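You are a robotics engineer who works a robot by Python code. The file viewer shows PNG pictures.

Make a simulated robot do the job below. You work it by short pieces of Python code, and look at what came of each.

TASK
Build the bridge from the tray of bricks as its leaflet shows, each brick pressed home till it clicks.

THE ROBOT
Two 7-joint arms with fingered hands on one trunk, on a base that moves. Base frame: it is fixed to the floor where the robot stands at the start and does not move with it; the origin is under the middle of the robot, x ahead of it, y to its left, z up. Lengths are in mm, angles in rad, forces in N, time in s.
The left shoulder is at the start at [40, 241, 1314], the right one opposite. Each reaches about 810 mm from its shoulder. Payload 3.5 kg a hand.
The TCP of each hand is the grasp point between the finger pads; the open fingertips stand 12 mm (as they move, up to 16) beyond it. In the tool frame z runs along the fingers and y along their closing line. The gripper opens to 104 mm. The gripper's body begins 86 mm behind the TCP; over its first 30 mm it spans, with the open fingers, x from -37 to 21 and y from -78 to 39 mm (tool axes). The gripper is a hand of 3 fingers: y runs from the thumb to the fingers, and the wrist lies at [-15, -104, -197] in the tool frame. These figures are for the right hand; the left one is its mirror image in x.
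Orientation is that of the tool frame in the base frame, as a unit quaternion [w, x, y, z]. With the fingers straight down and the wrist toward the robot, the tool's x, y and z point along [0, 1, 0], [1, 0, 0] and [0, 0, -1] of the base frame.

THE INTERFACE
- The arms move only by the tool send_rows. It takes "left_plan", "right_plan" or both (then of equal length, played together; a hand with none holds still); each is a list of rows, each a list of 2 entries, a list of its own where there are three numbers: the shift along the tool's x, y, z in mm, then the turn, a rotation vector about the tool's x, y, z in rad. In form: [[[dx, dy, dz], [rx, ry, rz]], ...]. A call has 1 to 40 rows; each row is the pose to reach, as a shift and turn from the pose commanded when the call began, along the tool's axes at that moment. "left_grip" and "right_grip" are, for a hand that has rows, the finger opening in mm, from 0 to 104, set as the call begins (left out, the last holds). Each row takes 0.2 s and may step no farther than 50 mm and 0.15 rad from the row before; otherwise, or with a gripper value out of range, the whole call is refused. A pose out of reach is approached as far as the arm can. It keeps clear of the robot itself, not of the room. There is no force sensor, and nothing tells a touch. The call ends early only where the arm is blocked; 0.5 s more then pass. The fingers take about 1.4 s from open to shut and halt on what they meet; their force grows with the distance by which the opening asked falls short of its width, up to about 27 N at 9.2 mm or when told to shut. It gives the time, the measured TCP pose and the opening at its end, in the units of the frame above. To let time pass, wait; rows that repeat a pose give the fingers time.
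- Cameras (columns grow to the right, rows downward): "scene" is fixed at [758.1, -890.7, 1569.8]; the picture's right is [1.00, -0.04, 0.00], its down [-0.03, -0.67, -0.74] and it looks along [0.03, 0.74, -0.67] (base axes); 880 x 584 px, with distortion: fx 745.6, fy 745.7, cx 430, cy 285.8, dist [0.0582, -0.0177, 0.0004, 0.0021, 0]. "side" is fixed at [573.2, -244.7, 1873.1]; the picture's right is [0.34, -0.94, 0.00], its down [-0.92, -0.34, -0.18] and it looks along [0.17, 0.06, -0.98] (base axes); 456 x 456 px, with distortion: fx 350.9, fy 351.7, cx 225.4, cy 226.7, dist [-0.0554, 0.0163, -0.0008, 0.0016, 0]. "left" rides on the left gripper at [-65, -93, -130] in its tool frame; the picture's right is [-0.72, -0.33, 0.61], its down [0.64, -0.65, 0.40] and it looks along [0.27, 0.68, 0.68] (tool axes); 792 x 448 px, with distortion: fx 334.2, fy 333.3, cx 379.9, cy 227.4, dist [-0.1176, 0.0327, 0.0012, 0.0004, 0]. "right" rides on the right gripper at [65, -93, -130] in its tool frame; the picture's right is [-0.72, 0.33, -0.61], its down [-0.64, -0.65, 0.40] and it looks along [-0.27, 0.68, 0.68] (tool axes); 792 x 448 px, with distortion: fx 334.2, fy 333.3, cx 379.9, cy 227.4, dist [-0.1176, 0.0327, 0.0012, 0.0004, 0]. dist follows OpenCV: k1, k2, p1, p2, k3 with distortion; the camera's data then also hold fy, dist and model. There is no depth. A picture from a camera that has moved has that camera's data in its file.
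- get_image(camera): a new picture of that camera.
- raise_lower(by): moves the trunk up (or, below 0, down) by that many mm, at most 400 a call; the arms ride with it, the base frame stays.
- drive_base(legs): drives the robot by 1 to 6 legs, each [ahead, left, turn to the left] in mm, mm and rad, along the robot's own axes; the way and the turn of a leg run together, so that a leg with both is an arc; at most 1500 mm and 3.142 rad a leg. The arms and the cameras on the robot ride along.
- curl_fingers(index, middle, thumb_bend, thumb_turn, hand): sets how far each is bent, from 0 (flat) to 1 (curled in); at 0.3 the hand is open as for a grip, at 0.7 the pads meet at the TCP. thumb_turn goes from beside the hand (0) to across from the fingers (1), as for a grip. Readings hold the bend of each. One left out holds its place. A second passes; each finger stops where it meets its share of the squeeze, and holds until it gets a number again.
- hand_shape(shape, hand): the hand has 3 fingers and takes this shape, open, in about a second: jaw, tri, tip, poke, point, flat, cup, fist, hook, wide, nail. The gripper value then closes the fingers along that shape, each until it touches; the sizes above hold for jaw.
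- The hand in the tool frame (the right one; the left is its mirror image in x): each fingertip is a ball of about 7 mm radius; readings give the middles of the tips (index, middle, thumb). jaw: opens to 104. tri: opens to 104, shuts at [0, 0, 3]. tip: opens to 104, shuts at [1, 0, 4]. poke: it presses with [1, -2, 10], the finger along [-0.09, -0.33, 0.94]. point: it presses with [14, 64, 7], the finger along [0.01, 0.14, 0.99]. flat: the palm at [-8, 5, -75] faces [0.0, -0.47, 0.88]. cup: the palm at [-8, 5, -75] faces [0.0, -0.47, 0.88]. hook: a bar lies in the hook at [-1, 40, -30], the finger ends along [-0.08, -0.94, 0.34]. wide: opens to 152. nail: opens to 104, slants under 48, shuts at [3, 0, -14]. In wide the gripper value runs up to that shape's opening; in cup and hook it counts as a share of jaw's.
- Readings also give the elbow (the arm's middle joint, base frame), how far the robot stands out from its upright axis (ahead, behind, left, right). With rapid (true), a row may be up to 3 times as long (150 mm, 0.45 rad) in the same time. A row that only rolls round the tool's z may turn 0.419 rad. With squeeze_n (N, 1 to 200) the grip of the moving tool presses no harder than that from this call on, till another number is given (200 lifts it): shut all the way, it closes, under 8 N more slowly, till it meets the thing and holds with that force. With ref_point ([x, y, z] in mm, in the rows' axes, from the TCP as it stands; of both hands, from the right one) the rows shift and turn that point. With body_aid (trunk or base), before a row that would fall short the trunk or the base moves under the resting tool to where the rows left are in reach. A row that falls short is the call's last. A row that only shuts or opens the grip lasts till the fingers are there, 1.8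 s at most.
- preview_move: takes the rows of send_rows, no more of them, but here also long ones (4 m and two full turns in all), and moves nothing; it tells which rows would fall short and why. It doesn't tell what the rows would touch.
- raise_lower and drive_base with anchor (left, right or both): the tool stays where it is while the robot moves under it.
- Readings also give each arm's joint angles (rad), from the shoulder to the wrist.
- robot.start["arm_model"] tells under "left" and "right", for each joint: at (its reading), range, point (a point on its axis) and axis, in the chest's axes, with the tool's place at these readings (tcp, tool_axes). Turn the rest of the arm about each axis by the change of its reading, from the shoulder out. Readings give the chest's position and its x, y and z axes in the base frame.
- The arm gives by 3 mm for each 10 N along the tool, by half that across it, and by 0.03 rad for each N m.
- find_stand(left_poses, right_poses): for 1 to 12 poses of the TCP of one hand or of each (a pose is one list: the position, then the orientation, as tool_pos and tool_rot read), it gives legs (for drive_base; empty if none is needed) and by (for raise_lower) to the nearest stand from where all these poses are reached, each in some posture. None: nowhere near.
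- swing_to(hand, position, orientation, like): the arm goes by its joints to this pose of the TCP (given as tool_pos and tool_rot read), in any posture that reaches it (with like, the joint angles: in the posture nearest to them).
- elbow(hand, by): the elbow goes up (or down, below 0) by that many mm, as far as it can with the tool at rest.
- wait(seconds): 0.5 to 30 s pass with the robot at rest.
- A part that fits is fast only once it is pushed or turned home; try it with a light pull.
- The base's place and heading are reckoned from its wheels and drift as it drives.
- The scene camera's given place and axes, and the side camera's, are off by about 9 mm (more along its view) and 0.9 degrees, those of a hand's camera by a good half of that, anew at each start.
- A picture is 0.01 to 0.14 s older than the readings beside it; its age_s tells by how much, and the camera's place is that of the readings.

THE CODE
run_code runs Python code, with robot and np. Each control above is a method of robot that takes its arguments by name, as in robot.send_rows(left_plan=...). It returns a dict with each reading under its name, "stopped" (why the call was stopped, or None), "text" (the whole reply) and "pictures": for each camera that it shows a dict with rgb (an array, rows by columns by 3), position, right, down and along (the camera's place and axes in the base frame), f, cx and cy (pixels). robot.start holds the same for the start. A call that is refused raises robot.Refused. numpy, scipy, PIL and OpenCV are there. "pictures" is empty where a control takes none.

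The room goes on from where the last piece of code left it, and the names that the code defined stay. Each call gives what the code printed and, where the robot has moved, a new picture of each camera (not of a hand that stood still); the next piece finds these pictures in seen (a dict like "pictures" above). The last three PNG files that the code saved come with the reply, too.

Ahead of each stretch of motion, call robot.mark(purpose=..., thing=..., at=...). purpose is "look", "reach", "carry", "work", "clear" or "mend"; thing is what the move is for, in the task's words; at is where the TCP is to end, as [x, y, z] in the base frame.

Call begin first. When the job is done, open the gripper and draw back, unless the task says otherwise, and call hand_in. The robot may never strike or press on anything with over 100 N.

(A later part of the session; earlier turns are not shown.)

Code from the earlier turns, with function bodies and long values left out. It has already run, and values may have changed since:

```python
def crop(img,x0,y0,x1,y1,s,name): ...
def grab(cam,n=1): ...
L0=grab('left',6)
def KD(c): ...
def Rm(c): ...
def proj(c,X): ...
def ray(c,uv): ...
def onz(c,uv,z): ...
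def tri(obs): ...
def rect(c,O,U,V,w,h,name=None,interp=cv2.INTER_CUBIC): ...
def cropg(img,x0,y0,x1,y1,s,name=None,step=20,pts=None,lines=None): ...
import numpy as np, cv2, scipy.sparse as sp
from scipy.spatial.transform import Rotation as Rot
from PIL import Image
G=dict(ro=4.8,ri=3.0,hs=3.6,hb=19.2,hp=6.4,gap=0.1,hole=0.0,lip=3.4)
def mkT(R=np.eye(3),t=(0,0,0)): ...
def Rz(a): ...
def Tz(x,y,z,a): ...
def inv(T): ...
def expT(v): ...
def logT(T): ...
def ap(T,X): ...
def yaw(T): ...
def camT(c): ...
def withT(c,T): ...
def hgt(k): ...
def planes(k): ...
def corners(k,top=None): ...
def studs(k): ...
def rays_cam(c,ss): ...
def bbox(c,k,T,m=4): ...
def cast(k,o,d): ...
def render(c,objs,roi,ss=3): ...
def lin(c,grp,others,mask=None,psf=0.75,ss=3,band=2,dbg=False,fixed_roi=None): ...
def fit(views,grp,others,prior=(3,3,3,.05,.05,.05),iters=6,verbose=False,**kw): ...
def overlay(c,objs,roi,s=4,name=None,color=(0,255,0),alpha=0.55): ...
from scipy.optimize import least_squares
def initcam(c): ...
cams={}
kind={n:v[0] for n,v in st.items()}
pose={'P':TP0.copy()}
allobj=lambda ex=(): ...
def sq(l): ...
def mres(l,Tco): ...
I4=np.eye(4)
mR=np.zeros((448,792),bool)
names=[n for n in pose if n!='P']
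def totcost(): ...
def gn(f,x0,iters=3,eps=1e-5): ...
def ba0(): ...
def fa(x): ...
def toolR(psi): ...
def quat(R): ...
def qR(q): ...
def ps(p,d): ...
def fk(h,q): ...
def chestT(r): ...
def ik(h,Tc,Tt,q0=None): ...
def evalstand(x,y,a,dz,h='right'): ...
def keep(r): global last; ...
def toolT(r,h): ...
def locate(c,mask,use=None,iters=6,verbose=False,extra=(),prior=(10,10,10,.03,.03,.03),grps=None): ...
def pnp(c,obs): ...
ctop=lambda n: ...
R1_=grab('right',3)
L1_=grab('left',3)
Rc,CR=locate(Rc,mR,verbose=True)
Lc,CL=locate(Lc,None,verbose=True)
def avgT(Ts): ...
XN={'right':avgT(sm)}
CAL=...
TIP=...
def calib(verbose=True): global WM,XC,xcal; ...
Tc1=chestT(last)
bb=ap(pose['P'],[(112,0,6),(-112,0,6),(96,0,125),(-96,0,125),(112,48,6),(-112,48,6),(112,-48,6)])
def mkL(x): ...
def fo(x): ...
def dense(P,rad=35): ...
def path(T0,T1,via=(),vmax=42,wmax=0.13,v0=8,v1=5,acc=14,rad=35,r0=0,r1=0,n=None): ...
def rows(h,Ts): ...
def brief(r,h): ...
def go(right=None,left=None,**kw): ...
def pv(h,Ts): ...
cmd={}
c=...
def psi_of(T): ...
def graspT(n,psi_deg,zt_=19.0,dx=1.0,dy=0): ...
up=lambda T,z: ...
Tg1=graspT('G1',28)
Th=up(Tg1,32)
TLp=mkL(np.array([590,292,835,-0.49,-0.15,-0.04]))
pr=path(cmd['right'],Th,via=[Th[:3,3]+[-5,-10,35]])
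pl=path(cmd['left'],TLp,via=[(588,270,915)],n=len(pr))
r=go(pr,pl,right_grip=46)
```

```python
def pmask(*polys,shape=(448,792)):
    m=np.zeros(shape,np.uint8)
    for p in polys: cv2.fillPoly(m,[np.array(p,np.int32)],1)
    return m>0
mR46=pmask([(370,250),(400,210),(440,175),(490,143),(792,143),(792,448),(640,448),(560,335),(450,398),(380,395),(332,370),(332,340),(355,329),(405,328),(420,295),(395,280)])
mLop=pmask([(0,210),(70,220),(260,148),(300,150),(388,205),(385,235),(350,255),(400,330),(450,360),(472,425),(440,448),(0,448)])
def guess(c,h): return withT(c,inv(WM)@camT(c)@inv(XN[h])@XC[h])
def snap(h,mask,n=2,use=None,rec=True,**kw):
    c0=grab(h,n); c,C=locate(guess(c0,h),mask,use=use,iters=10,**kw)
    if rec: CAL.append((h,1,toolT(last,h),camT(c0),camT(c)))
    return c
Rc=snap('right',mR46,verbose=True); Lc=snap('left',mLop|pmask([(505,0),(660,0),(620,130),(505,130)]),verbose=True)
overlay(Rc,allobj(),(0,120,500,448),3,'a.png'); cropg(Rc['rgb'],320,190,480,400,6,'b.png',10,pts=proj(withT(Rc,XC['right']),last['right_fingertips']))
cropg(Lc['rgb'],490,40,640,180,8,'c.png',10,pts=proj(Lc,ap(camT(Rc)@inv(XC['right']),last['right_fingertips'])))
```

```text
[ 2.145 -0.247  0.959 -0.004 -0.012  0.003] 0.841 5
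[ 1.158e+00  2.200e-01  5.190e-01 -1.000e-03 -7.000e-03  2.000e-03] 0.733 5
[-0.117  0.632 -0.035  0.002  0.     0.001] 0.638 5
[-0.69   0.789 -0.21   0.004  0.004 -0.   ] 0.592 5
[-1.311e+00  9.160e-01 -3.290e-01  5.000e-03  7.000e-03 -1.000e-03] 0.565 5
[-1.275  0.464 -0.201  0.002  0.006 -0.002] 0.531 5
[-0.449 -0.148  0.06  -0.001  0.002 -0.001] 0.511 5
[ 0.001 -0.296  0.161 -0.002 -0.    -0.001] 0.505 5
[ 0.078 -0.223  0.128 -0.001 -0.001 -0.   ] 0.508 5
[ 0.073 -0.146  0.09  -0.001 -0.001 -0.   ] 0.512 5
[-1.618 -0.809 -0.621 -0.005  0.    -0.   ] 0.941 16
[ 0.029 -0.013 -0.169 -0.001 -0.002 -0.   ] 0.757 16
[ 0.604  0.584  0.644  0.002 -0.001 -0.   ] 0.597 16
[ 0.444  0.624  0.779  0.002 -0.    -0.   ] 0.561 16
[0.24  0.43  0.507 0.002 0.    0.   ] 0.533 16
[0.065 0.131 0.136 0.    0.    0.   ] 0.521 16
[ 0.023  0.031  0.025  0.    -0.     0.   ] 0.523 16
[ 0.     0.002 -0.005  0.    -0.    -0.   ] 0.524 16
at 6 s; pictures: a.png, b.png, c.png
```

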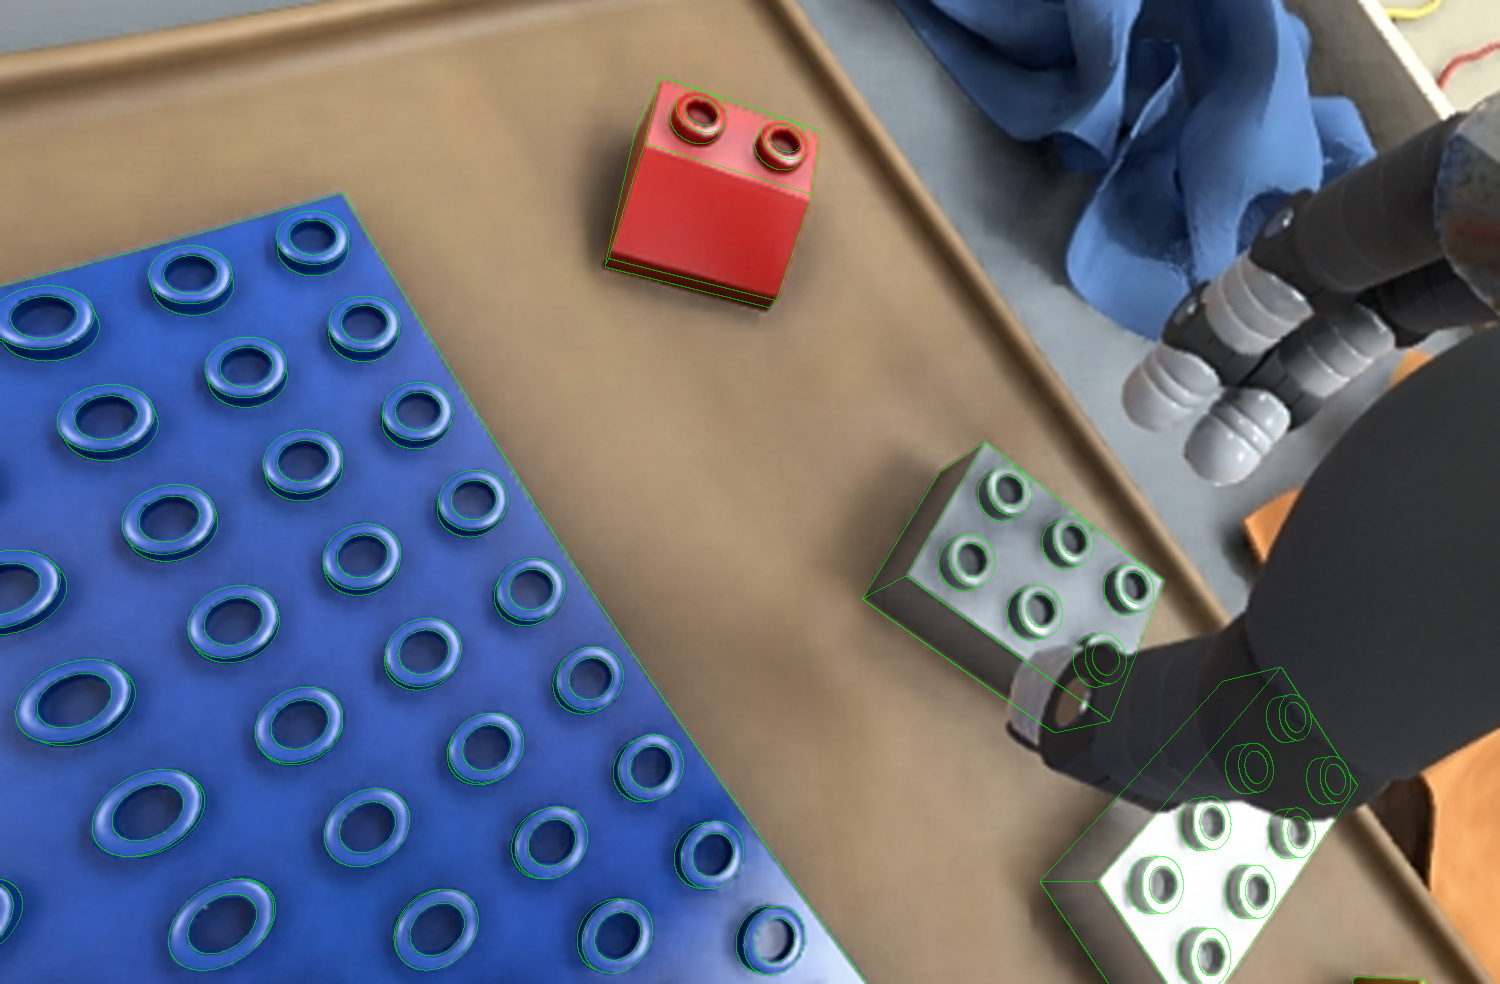

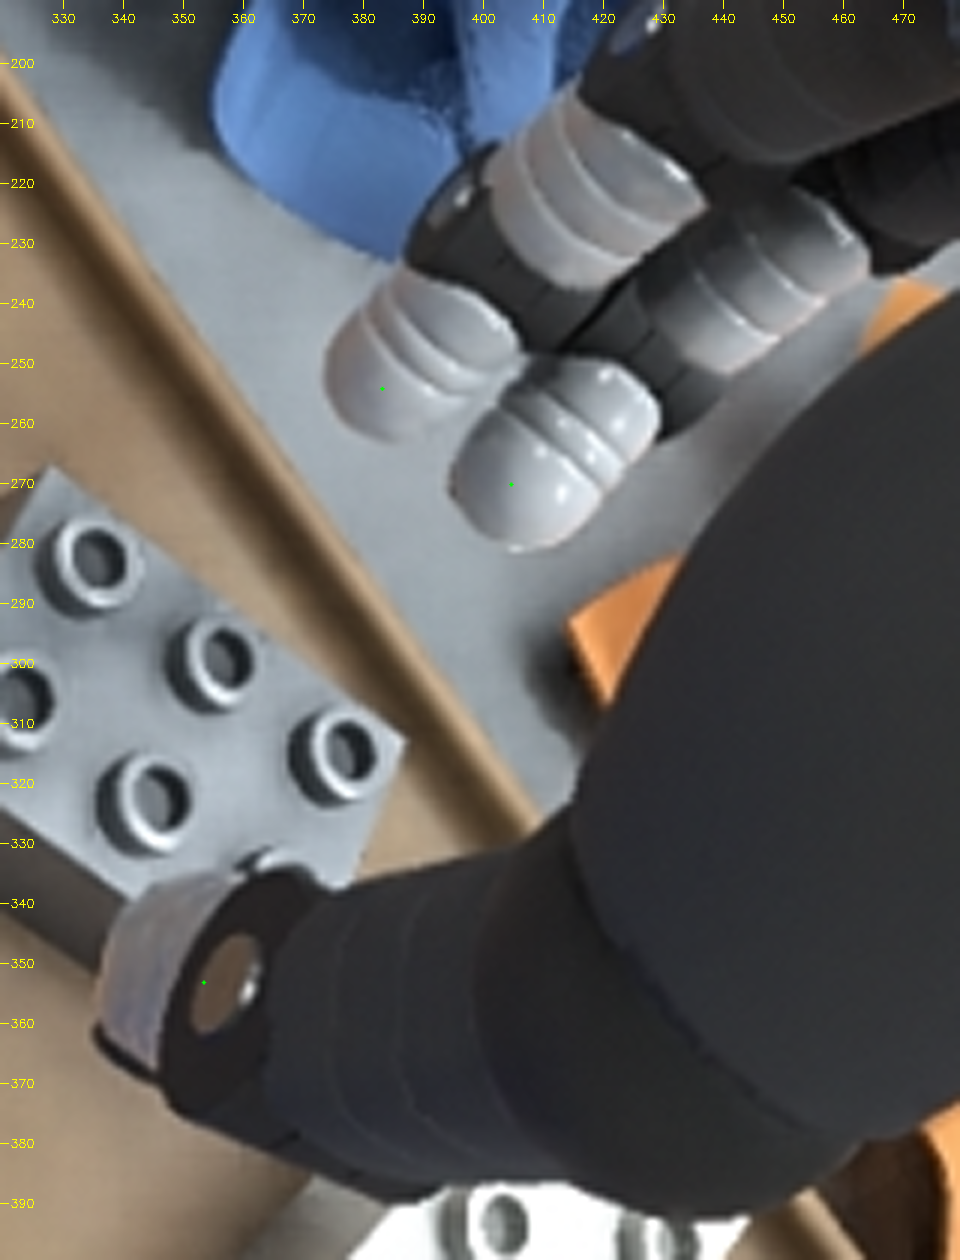

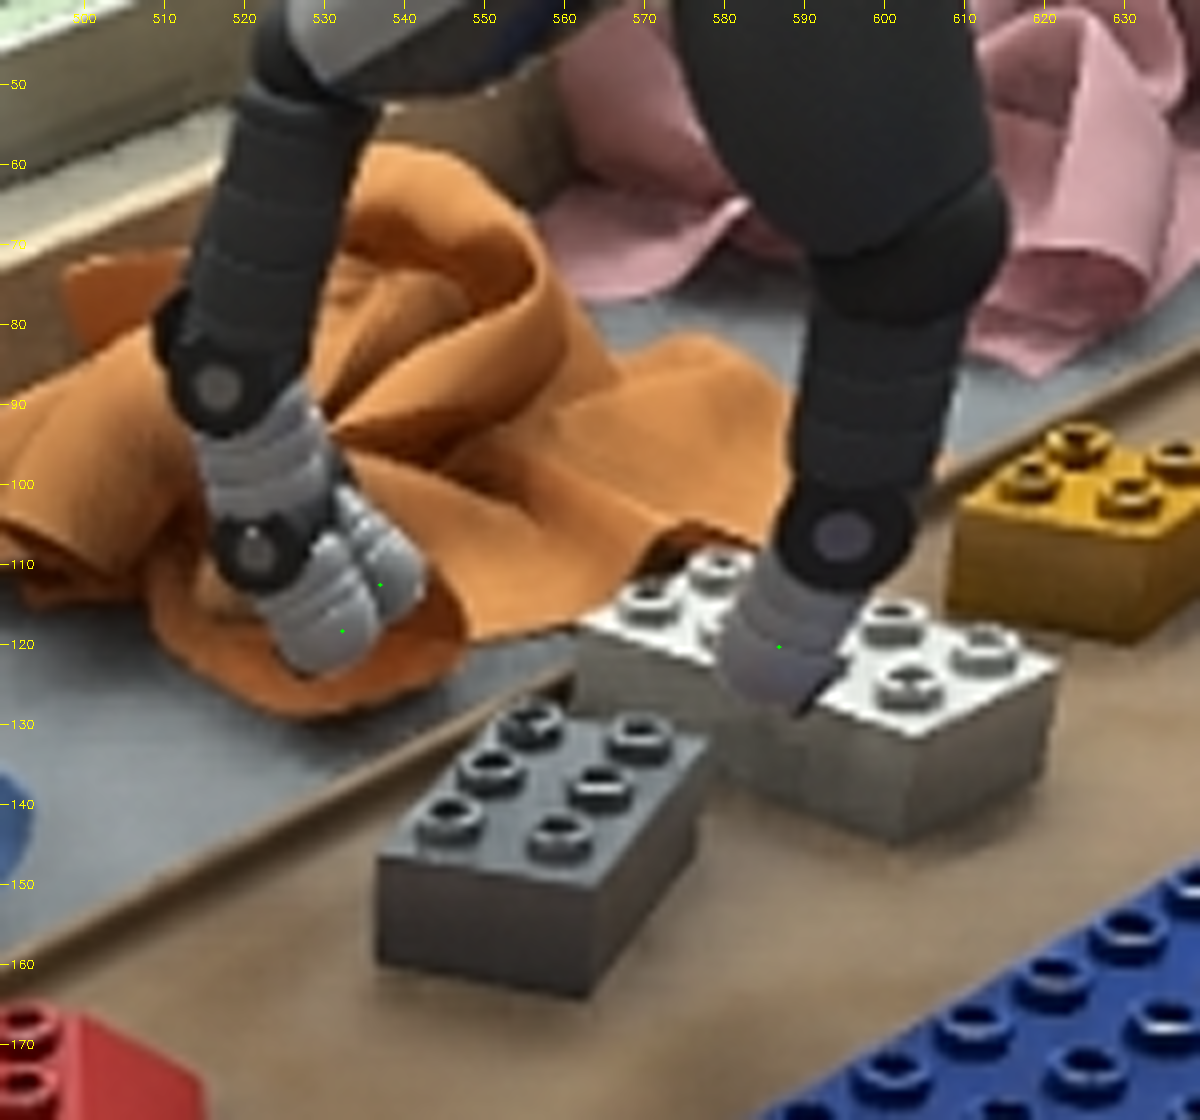

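```python
def half(c):
    d=dict(c); h,w=c['rgb'].shape[:2]; d['rgb']=cv2.resize(cv2.GaussianBlur(c['rgb'],(0,0),0.9),(w//2,h//2),interpolation=cv2.INTER_AREA)
    d['f']=c['f']/2; d['fy']=c['fy']/2; d['cx']=(c['cx']+0.5)/2-0.5; d['cy']=(c['cy']+0.5)/2-0.5; return d
def halfm(m): return None if m is None else m.reshape(m.shape[0]//2,2,m.shape[1]//2,2).any((1,3))
R1c=dict(R1_); 
V={'R1':(withT(R1_,CAL[2][4]),mR),'L1':(withT(L1_,CAL[3][4]),None),'R2':(Rc,mR46),'L2':(Lc,mLop|pmask([(505,0),(660,0),(620,130),(505,130)])),'S':(cams['S'],None),'R0':(cams['R'],mR),'L0':(cams['L'],None)}
def totcost():
    cs=[]
    for cn,n in (('R2','P'),('R2','G1'),('R1','R2'),('R1','Y2'),('L1','R1'),('L1','W1'),('L2','R1'),('L2','P'),('R1','W2'),('R2','S1')):
        Tg,Ls,C=fit([V[cn]],(pose[n],[(kind[n],I4)]),allobj([n]),prior=(1,1,1,.005,.005,.02),iters=3)
        cs.append(Ls[0]['cost'])
    return np.array(cs)
for key,vals in (('hs',(3.3,3.6,3.9,4.2)),('ro',(4.5,4.65,4.8,4.95)),('ri',(2.8,3.0,3.2)),('gap',(0,0.1,0.25))):
    o=G[key]; rr=[]
    for v in vals: G[key]=v; rr.append(totcost())
    G[key]=o; rr=np.array(rr); print(key,vals,rr.mean(1).round(4),np.array(vals)[rr.argmin(0)])
```

```text
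hs (3.3, 3.6, 3.9, 4.2) [0.5333 0.5134 0.5015 0.4977] [4.2 4.2 3.9 3.9 4.2 3.3 4.2 4.2 3.9 4.2]
ro (4.5, 4.65, 4.8, 4.95) [0.524  0.5015 0.5025 0.5182] [4.65 4.65 4.8  4.65 4.8  4.8  4.65 4.8  4.65 4.95]
ri (2.8, 3.0, 3.2) [0.5206 0.5005 0.5149] [3.  3.  3.2 3.2 3.  3.  3.  3.2 3.  3. ]
gap (0, 0.1, 0.25) [0.5043 0.5015 0.5048] [0.25 0.1  0.25 0.1  0.1  0.25 0.   0.25 0.1  0.  ]
at 6 s; pictures: none, as the robot has not moved
```

```python
G.update(hs=4.0,ro=4.72,ri=3.02,gap=0.1)
def baV(V):
    ms=[]
    for cn,(c,m) in V.items():
        for n in pose:
            l=lin(c,(pose[n],[(kind[n],I4)]),allobj([n]),m)
            if l: ms.append((cn,n,l))
    cn_=list(V); o=6*len(cn_)
    def unp(x):
        Tc={cn:camT(V[cn][0])@expT(x[6*i:6*i+6]) for i,cn in enumerate(cn_)}
        To={n:pose[n]@Tz(x[o+3*i],x[o+1+3*i],0,x[o+2+3*i]) for i,n in enumerate(names)}; To['P']=pose['P']@Tz(0,0,x[-1],0)
        return Tc,To
    def f(x):
        Tc,To=unp(x); return np.concatenate([mres(l,inv(Tc[cn])@To[n]) for cn,n,l in ms])
    x,r,C=gn(f,np.zeros(o+61),1); Tc,To=unp(x)
    for cn in V: V[cn]=(withT(V[cn][0],Tc[cn]),V[cn][1])
    pose.update(To); print('cost',(r**2).sum().round(),len(r),np.abs(x[o:]).max().round(2),np.abs(x[:o]).max().round(2),x[-1].round(2),np.mean([l['cost'] for _,_,l in ms]))
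for i in range(4): baV(V)
print(pose['P'][2,3]-pose['G1'][2,3])
cams['S']=V['S'][0]
for i,k in enumerate(('R0','L0','R1','L1','R2','L2')): CAL[i]=CAL[i][:4]+(camT(V[k][0]),)
Rc=V['R2'][0]; Lc=V['L2'][0]
TIP+=[('right',last['right_fingertips'][0],(385,251.5)),('right',last['right_fingertips'][1],(406.5,269.5))]
calib()
for h,e,Tt,Tr,Tl in CAL[2:]:
    Ta=WM@Tl@inv(XC[h]); print(h,logT(inv(Tt)@Ta).round(3),logT(inv(Tr@inv(XN[h]))@Ta).round(3))
Ta=WM@camT(Rc)@inv(XC['right']); print('actual-cmd',logT(inv(cmd['right'])@Ta).round(3))
Tt=camT(Rc)@inv(XC['right'])
print('tips from 2 views',[ap(inv(Tt),tri([(Rc,a),(Lc,b)])[0]).round(1) for a,b in (((385,251.5),(530.3,117.5)),((406.5,269.5),(536.5,111)))],last['right_fingertips'])
print('brick in tool',(inv(Tt)@pose['G1']).round(3))
```

```text
cost 1028.0 606 0.63 0.49 0.02 0.4734912028695411
cost 1068.0 606 0.27 0.11 -0.0 0.46568673713347747
cost 1060.0 606 0.13 0.05 -0.0 0.4640386598831489
cost 1048.0 606 0.05 0.04 -0.0 0.4636534067040917
0.1066340091189204
cal [-2.4320e-01 -1.7833e+00  3.1445e+00  2.2000e-03 -1.2200e-02  3.2000e-03
 -3.9208e+00 -2.2693e+00 -6.6546e+00 -1.6000e-03 -3.9000e-03 -7.0000e-04
  1.1008e+00  2.2443e+00  2.8277e+00  3.5000e-03  2.3811e+00  3.6834e+00
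  9.4000e-03  1.1000e-03 -1.1000e-03] 
sd [0.44  0.456 0.635 0.001 0.001 0.001 0.671 0.642 0.724 0.001 0.001 0.001
 0.67  0.711 0.575 0.002 0.506 0.453 0.002 0.001 0.001] 
rms 0.78 [ 1.6 -0.7 -0.6  1.3 -0.6  0.2  0.8 -1.  -0.6  0.3]
right [-0.139 -1.105 -0.257  0.     0.    -0.002] [ 0.879  0.334 -0.745  0.001 -0.001  0.   ]
left [ 0.158  0.163 -0.25  -0.    -0.002 -0.   ] [-0.913  0.076 -0.325  0.     0.     0.001]
right [-2.920e-01  1.176e+00  1.103e+00  3.000e-03  1.000e-03 -1.000e-03] [-0.13  -0.814  0.829  0.001  0.002 -0.   ]
left [ 0.673 -0.43   0.335  0.002  0.     0.002] [ 0.298  0.379  0.291 -0.002  0.001 -0.001]
actual-cmd [ 0.642 -1.05   0.727  0.005  0.004  0.   ]
tips from 2 views [array([ 5.9, 30.7,  3.8]), array([-10.6,  30.1,   2.7])] [[5.8, 28.8, 4.3], [-10.7, 30.0, 4.1], [-0.5, -29.8, 2.8]]
brick in tool [[ 1.0000e+00 -6.0000e-03  4.0000e-03 -1.0110e+00]
 [-6.0000e-03 -1.0000e+00 -7.0000e-03  6.5700e-01]
 [ 4.0000e-03  7.0000e-03 -1.0000e+00  4.9412e+01]
 [ 0.0000e+00  0.0000e+00  0.0000e+00  1.0000e+00]]
at 6 s; pictures: none, as the robot has not moved
```

```python
def toolM(c,h='right'): return camT(c)@inv(XC[h])     # tool pose in the map frame, from a located camera
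def corrected(Tact,Tdes,h='right'):                      # command that takes the tool from Tact to Tdes (map frame)
    return cmd[h]@inv(Tact)@Tdes
def graspM(n,psi_deg,zb=17.0,dx=1.0,dy=0):
    Tb=pose[n]; a=yaw(Tb); k=np.round((np.radians(psi_deg)-a)/(np.pi/2)); R=toolR(a+k*np.pi/2)
    return mkT(R,Tb[:3,3]+[0,0,zb]+R[:,0]*dx+R[:,1]*dy)
T1=corrected(toolM(Rc),graspM('G1',28))
r=go(path(cmd['right'],T1,v1=4))
Rb=grab('right',1)
r=go([cmd['right']],right_grip=0)
print(r['right_bend'])
```

```text
right t 7.3 stop None pos [764.9, 39.5, 764.4] read-cmd(tool) [ 3.  -1.7 -0.8] [ 0.     0.001 -0.003] grip 45.3 tips [[5.8, 28.8, 4.3], [-10.7, 30.0, 4.1], [-0.3, -31.0, 2.8]] q [0.585, 0.227, -0.681, 1.571, 0.199, -1.176, 0.417]
right t 8.7 stop None pos [765.1, 38.5, 764.6] read-cmd(tool) [ 2.1 -2.  -1. ] [-0.003  0.003 -0.   ] grip 20.9 tips [[6.1, 16.5, 3.6], [-11.3, 16.7, 4.2], [-0.7, -18.8, 2.8]] q [0.585, 0.227, -0.679, 1.573, 0.199, -1.176, 0.417]
[0.63, 0.62, 0.61, 1.0]
at 9 s; pictures: scene, right, side
```

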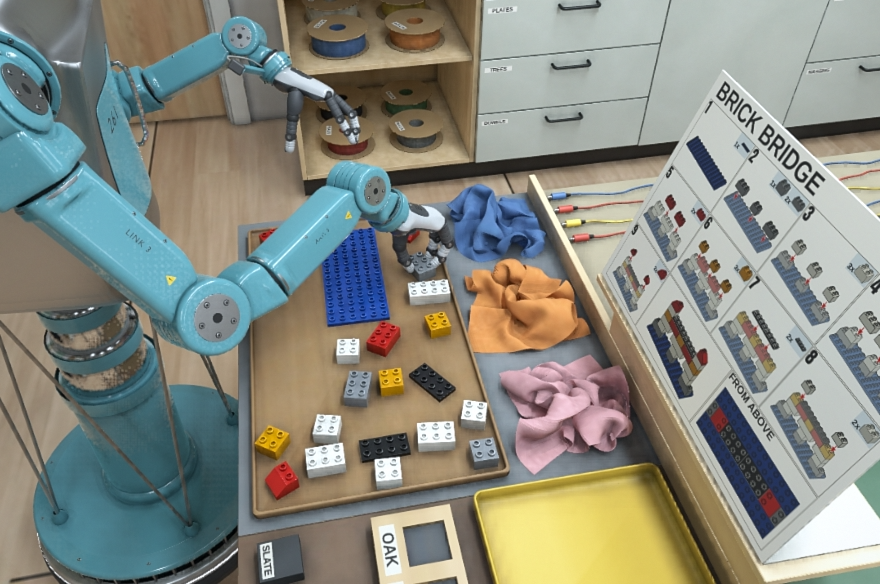

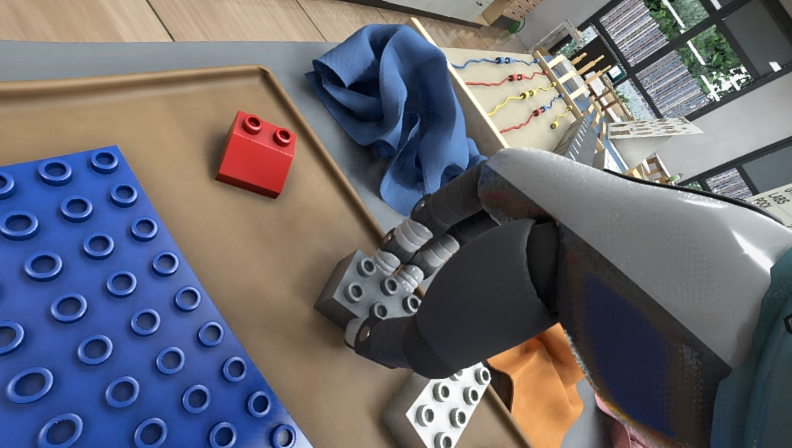

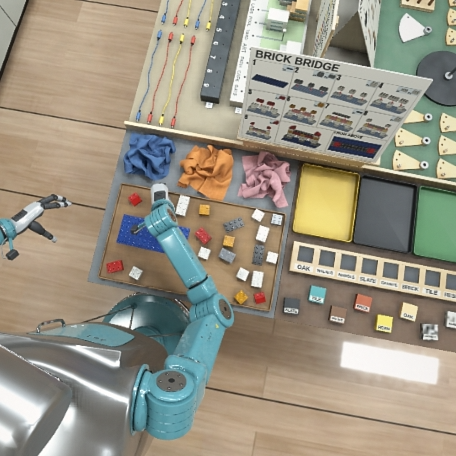

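```python
mR32=pmask([(372,255),(385,232),(412,205),(440,180),(490,143),(792,143),(792,448),(640,448),(560,335),(450,382),(380,370),(341,345),(343,320),(360,312),(405,313),(424,296),(390,290),(388,275),(376,270)])
Rc=snap('right',mR32,use=['P','S1','V4'])
Lc=withT(grab('left',2),camT(Lc))
Tb,Ls,C=fit([(Rc,mR32)],(pose['G1'],[(kind['G1'],I4)]),allobj(['G1']),prior=(2,2,2,.05,.05,.05),iters=12)
print(logT(inv(pose['G1'])@Tb).round(3),np.sqrt(np.diag(C)).round(3)); print((inv(toolM(Rc))@Tb).round(3))
a=overlay(Rc,[(kind['G1'],Tb)],(300,190,470,380),5); b=cropg(Rc['rgb'],300,190,470,380,5,pts=proj(withT(Rc,XC['right']),last['right_fingertips']),step=10)
Image.fromarray(np.hstack([a,b])).save('a.png')
a=overlay(Lc,[(kind['G1'],Tb)],(510,70,620,180),7); b=cropg(Lc['rgb'],510,70,620,180,7,step=10,pts=proj(Lc,ap(toolM(Rc),last['right_fingertips'])))
Image.fromarray(np.hstack([a,b])).save('b.png')
```

```text
[0.133 1.066 0.975 0.032 0.002 0.004] [0.128 0.209 0.196 0.003 0.003 0.002]
[[ 1.000e+00 -2.000e-03  3.000e-03 -1.010e+00]
 [-2.000e-03 -9.990e-01  3.800e-02 -1.137e+00]
 [ 3.000e-03 -3.800e-02 -9.990e-01  1.703e+01]
 [ 0.000e+00  0.000e+00  0.000e+00  1.000e+00]]
at 9 s; pictures: a.png, b.png
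```

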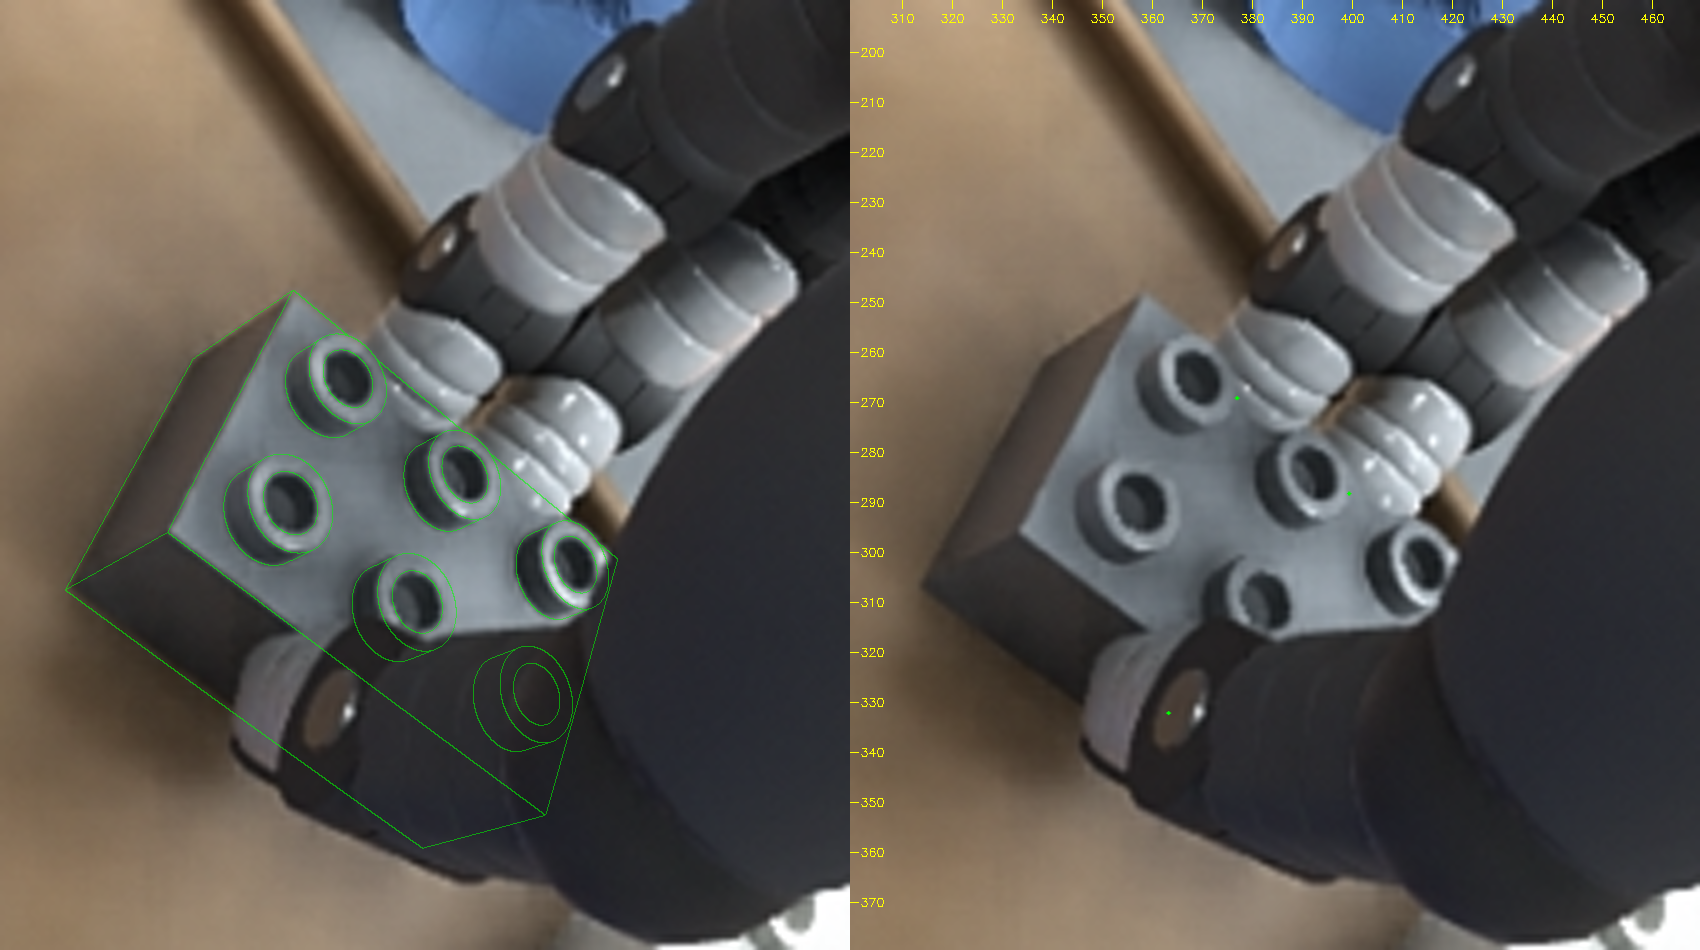

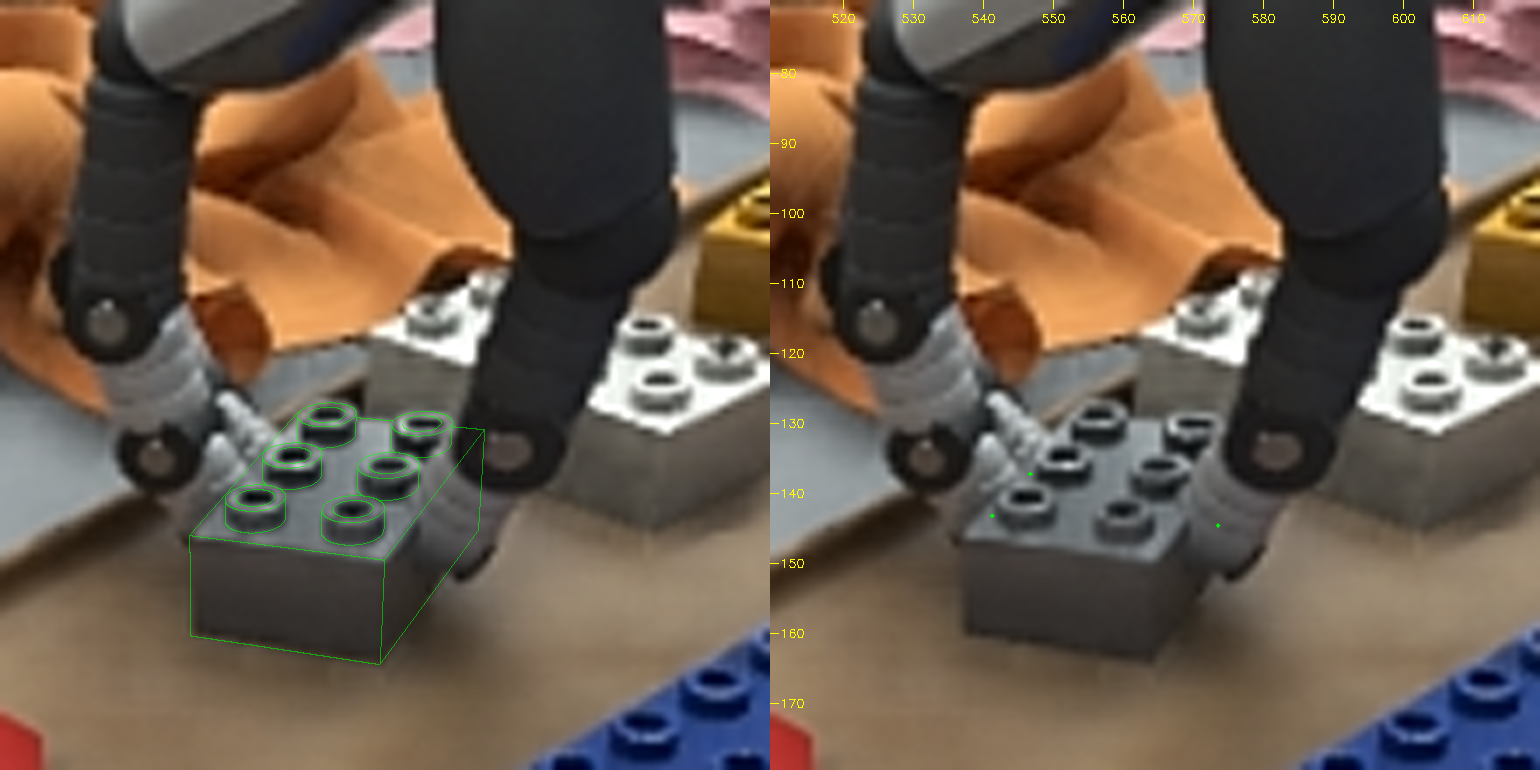

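```python
HB=G['hb']; HP=G['hp']
def seat(c0,n,z,flip=False): return Tz((c0+(n-1)/2-6.5)*16,0,HP+z,np.pi if flip else 0)
placed={}   # name -> pose in the plate frame
def nearest_sym(k,Tseat,Tb):
    """the seat turned by a symmetry of the brick so that it is nearest to Tb's yaw"""
    st=np.pi/2 if k==(2,2,'b') else (2*np.pi if k[2]=='s' else np.pi)
    d=yaw(inv(Tseat)@Tb); return Tseat@Tz(0,0,0,np.round(d/st)*st)
held='G1'; Tin=inv(toolM(Rc))@Tb; Sl=nearest_sym(kind[held],pose['P']@seat(11,3,0),Tb); Sp=inv(pose['P'])@Sl
Tdes=up(Sl,9)@inv(Tin); T1=corrected(toolM(Rc),Tdes); print(T1.round(3),np.degrees(psi_of(T1)))
robot.mark(purpose='carry',thing='grey 2x3 brick',at=up(T1,-9)[:3,3].round().tolist())
p0=cmd['right'][:3,3]
r=go(path(cmd['right'],T1,via=[p0+[0,0,42],T1[:3,3]+[0,0,24]],r0=15,r1=8))
```

```text
[[-1.39000e-01  9.89000e-01  4.00000e-02  6.44928e+02]
 [ 9.90000e-01  1.39000e-01  5.00000e-03  1.17210e+02]
 [-1.00000e-03  4.00000e-02 -9.99000e-01  7.77519e+02]
 [ 0.00000e+00  0.00000e+00  0.00000e+00  1.00000e+00]] 8.004712086734328
right t 10.8 stop None pos [642.6, 116.8, 777.5] read-cmd(tool) [-0.1 -2.4 -0.1] [-0.001 -0.001  0.001] grip 14.4 tips [[7.8, 13.8, 3.6], [-11.4, 19.1, 4.2], [-4.9, -18.3, 2.6]] q [0.489, 0.007, -1.005, 1.716, -0.311, -1.573, 1.059]
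at 11 s; pictures: scene, right, side
```

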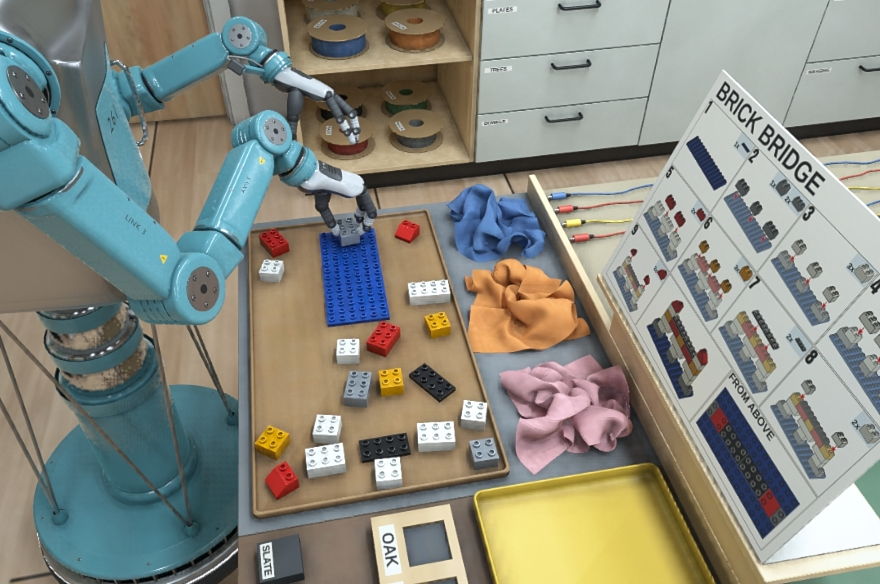

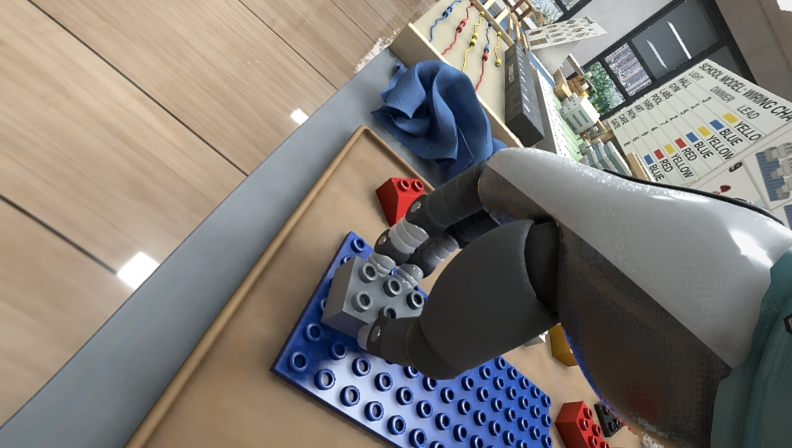

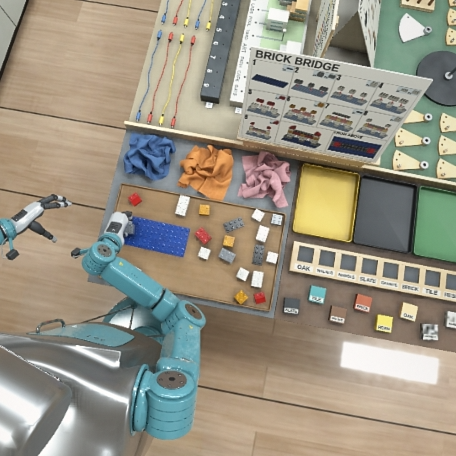

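```python
Rc=grab('right',2); Lc=withT(grab('left',2),camT(Lc)); Sc=withT(grab('scene',2),camT(cams['S']))
a=cropg(Rc['rgb'],290,190,470,380,5,pts=proj(withT(Rc,XC['right']),last['right_fingertips']),step=10)
Image.fromarray(a).save('a.png')
cropg(Lc['rgb'],500,100,680,290,6,'b.png'); cropg(Sc['rgb'],300,170,400,270,9,'c.png')
print(last['right_bend'])
```

```text
[0.65, 0.6, 0.62, 1.0]
at 11 s; pictures: a.png, b.png, c.png
```

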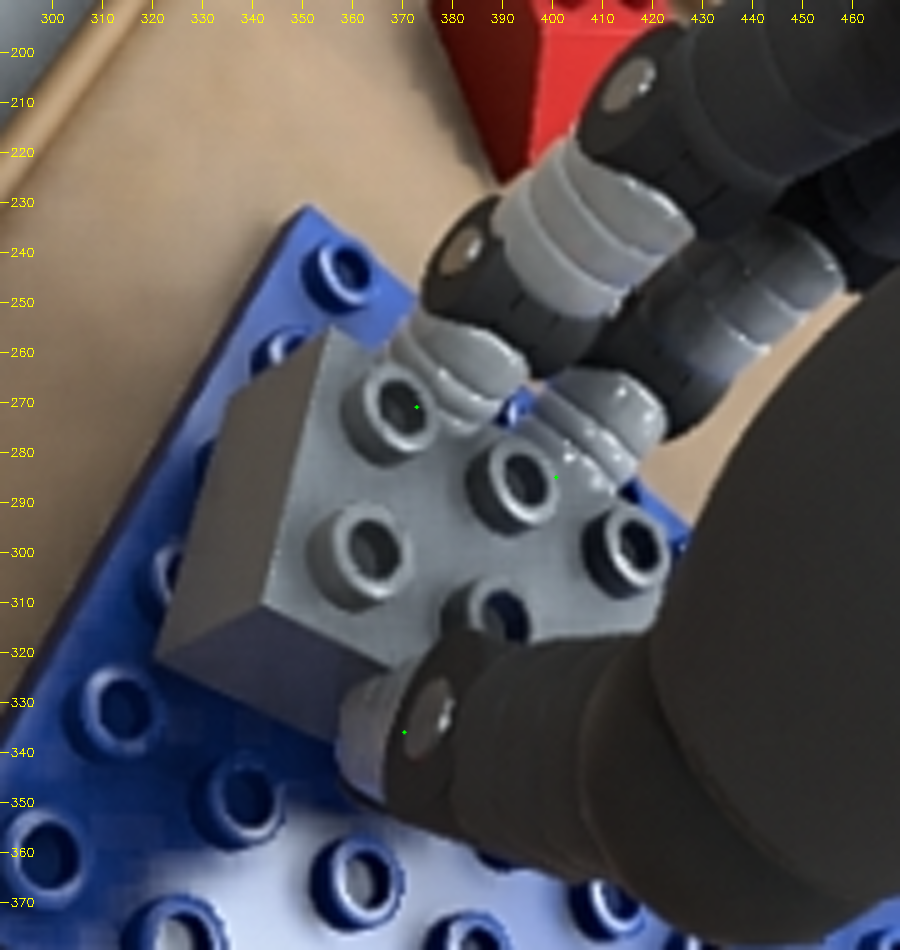

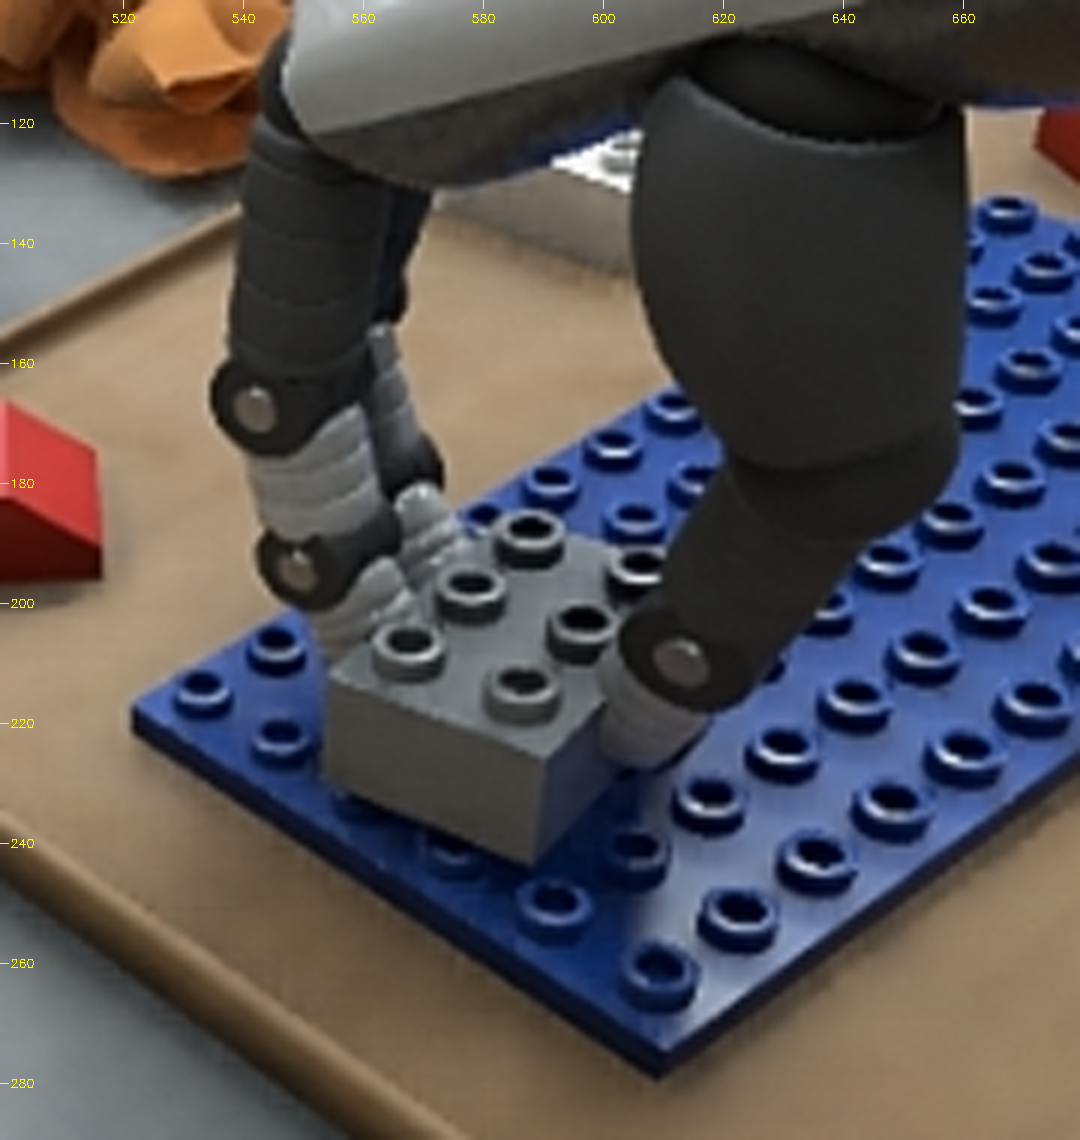

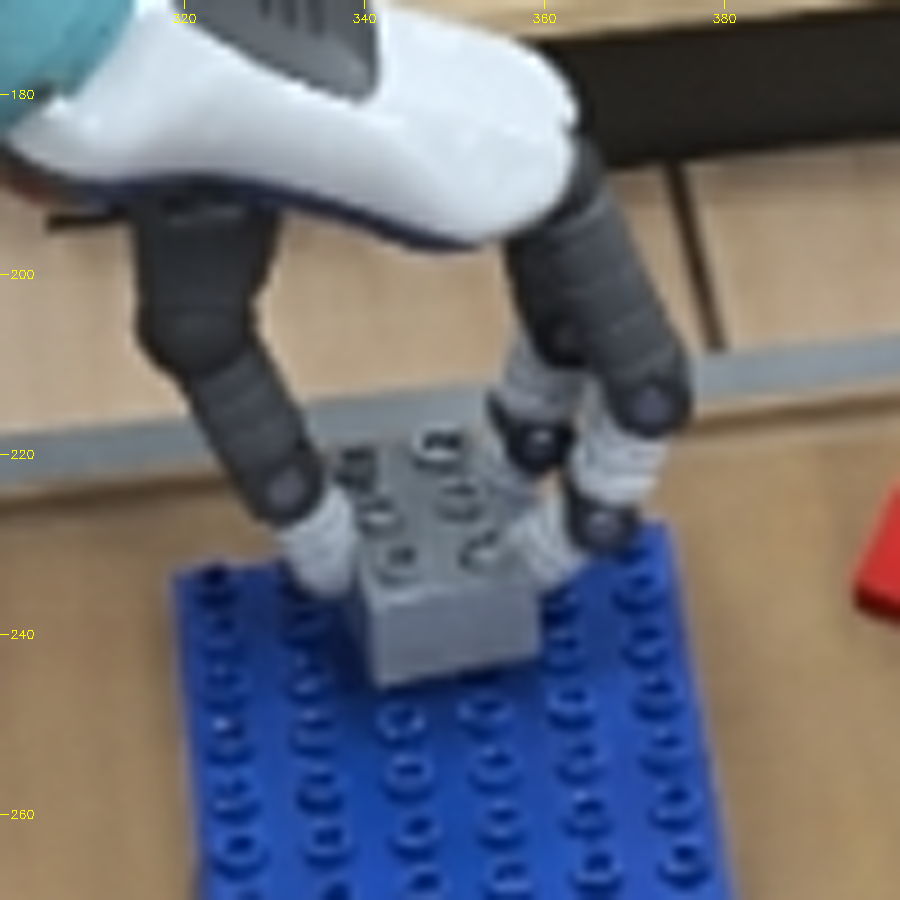

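```python
robot.mark(purpose='mend',thing='grey 2x3 brick',at=cmd['right'][:3,3].round().tolist())
r=go([cmd['right']],right_grip=21); print(r['right_bend'])
Rc2=grab('right',2)
a=cropg(Rc2['rgb'],290,190,470,380,5,pts=proj(withT(Rc,XC['right']),last['right_fingertips']),step=10)
Image.fromarray(a).save('a.png')
```

```text
right t 12.7 stop None pos [642.4, 117.5, 779.5] read-cmd(tool) [ 0.6 -2.4 -2.1] [-0.001 -0.001 -0.   ] grip 21.3 tips [[6.6, 16.5, 4.0], [-11.5, 18.0, 3.9], [-0.3, -18.8, 2.9]] q [0.489, 0.009, -1.004, 1.719, -0.307, -1.574, 1.058]
[0.62, 0.62, 0.62, 1.0]
at 13 s; pictures: scene, right, side, a.png
```

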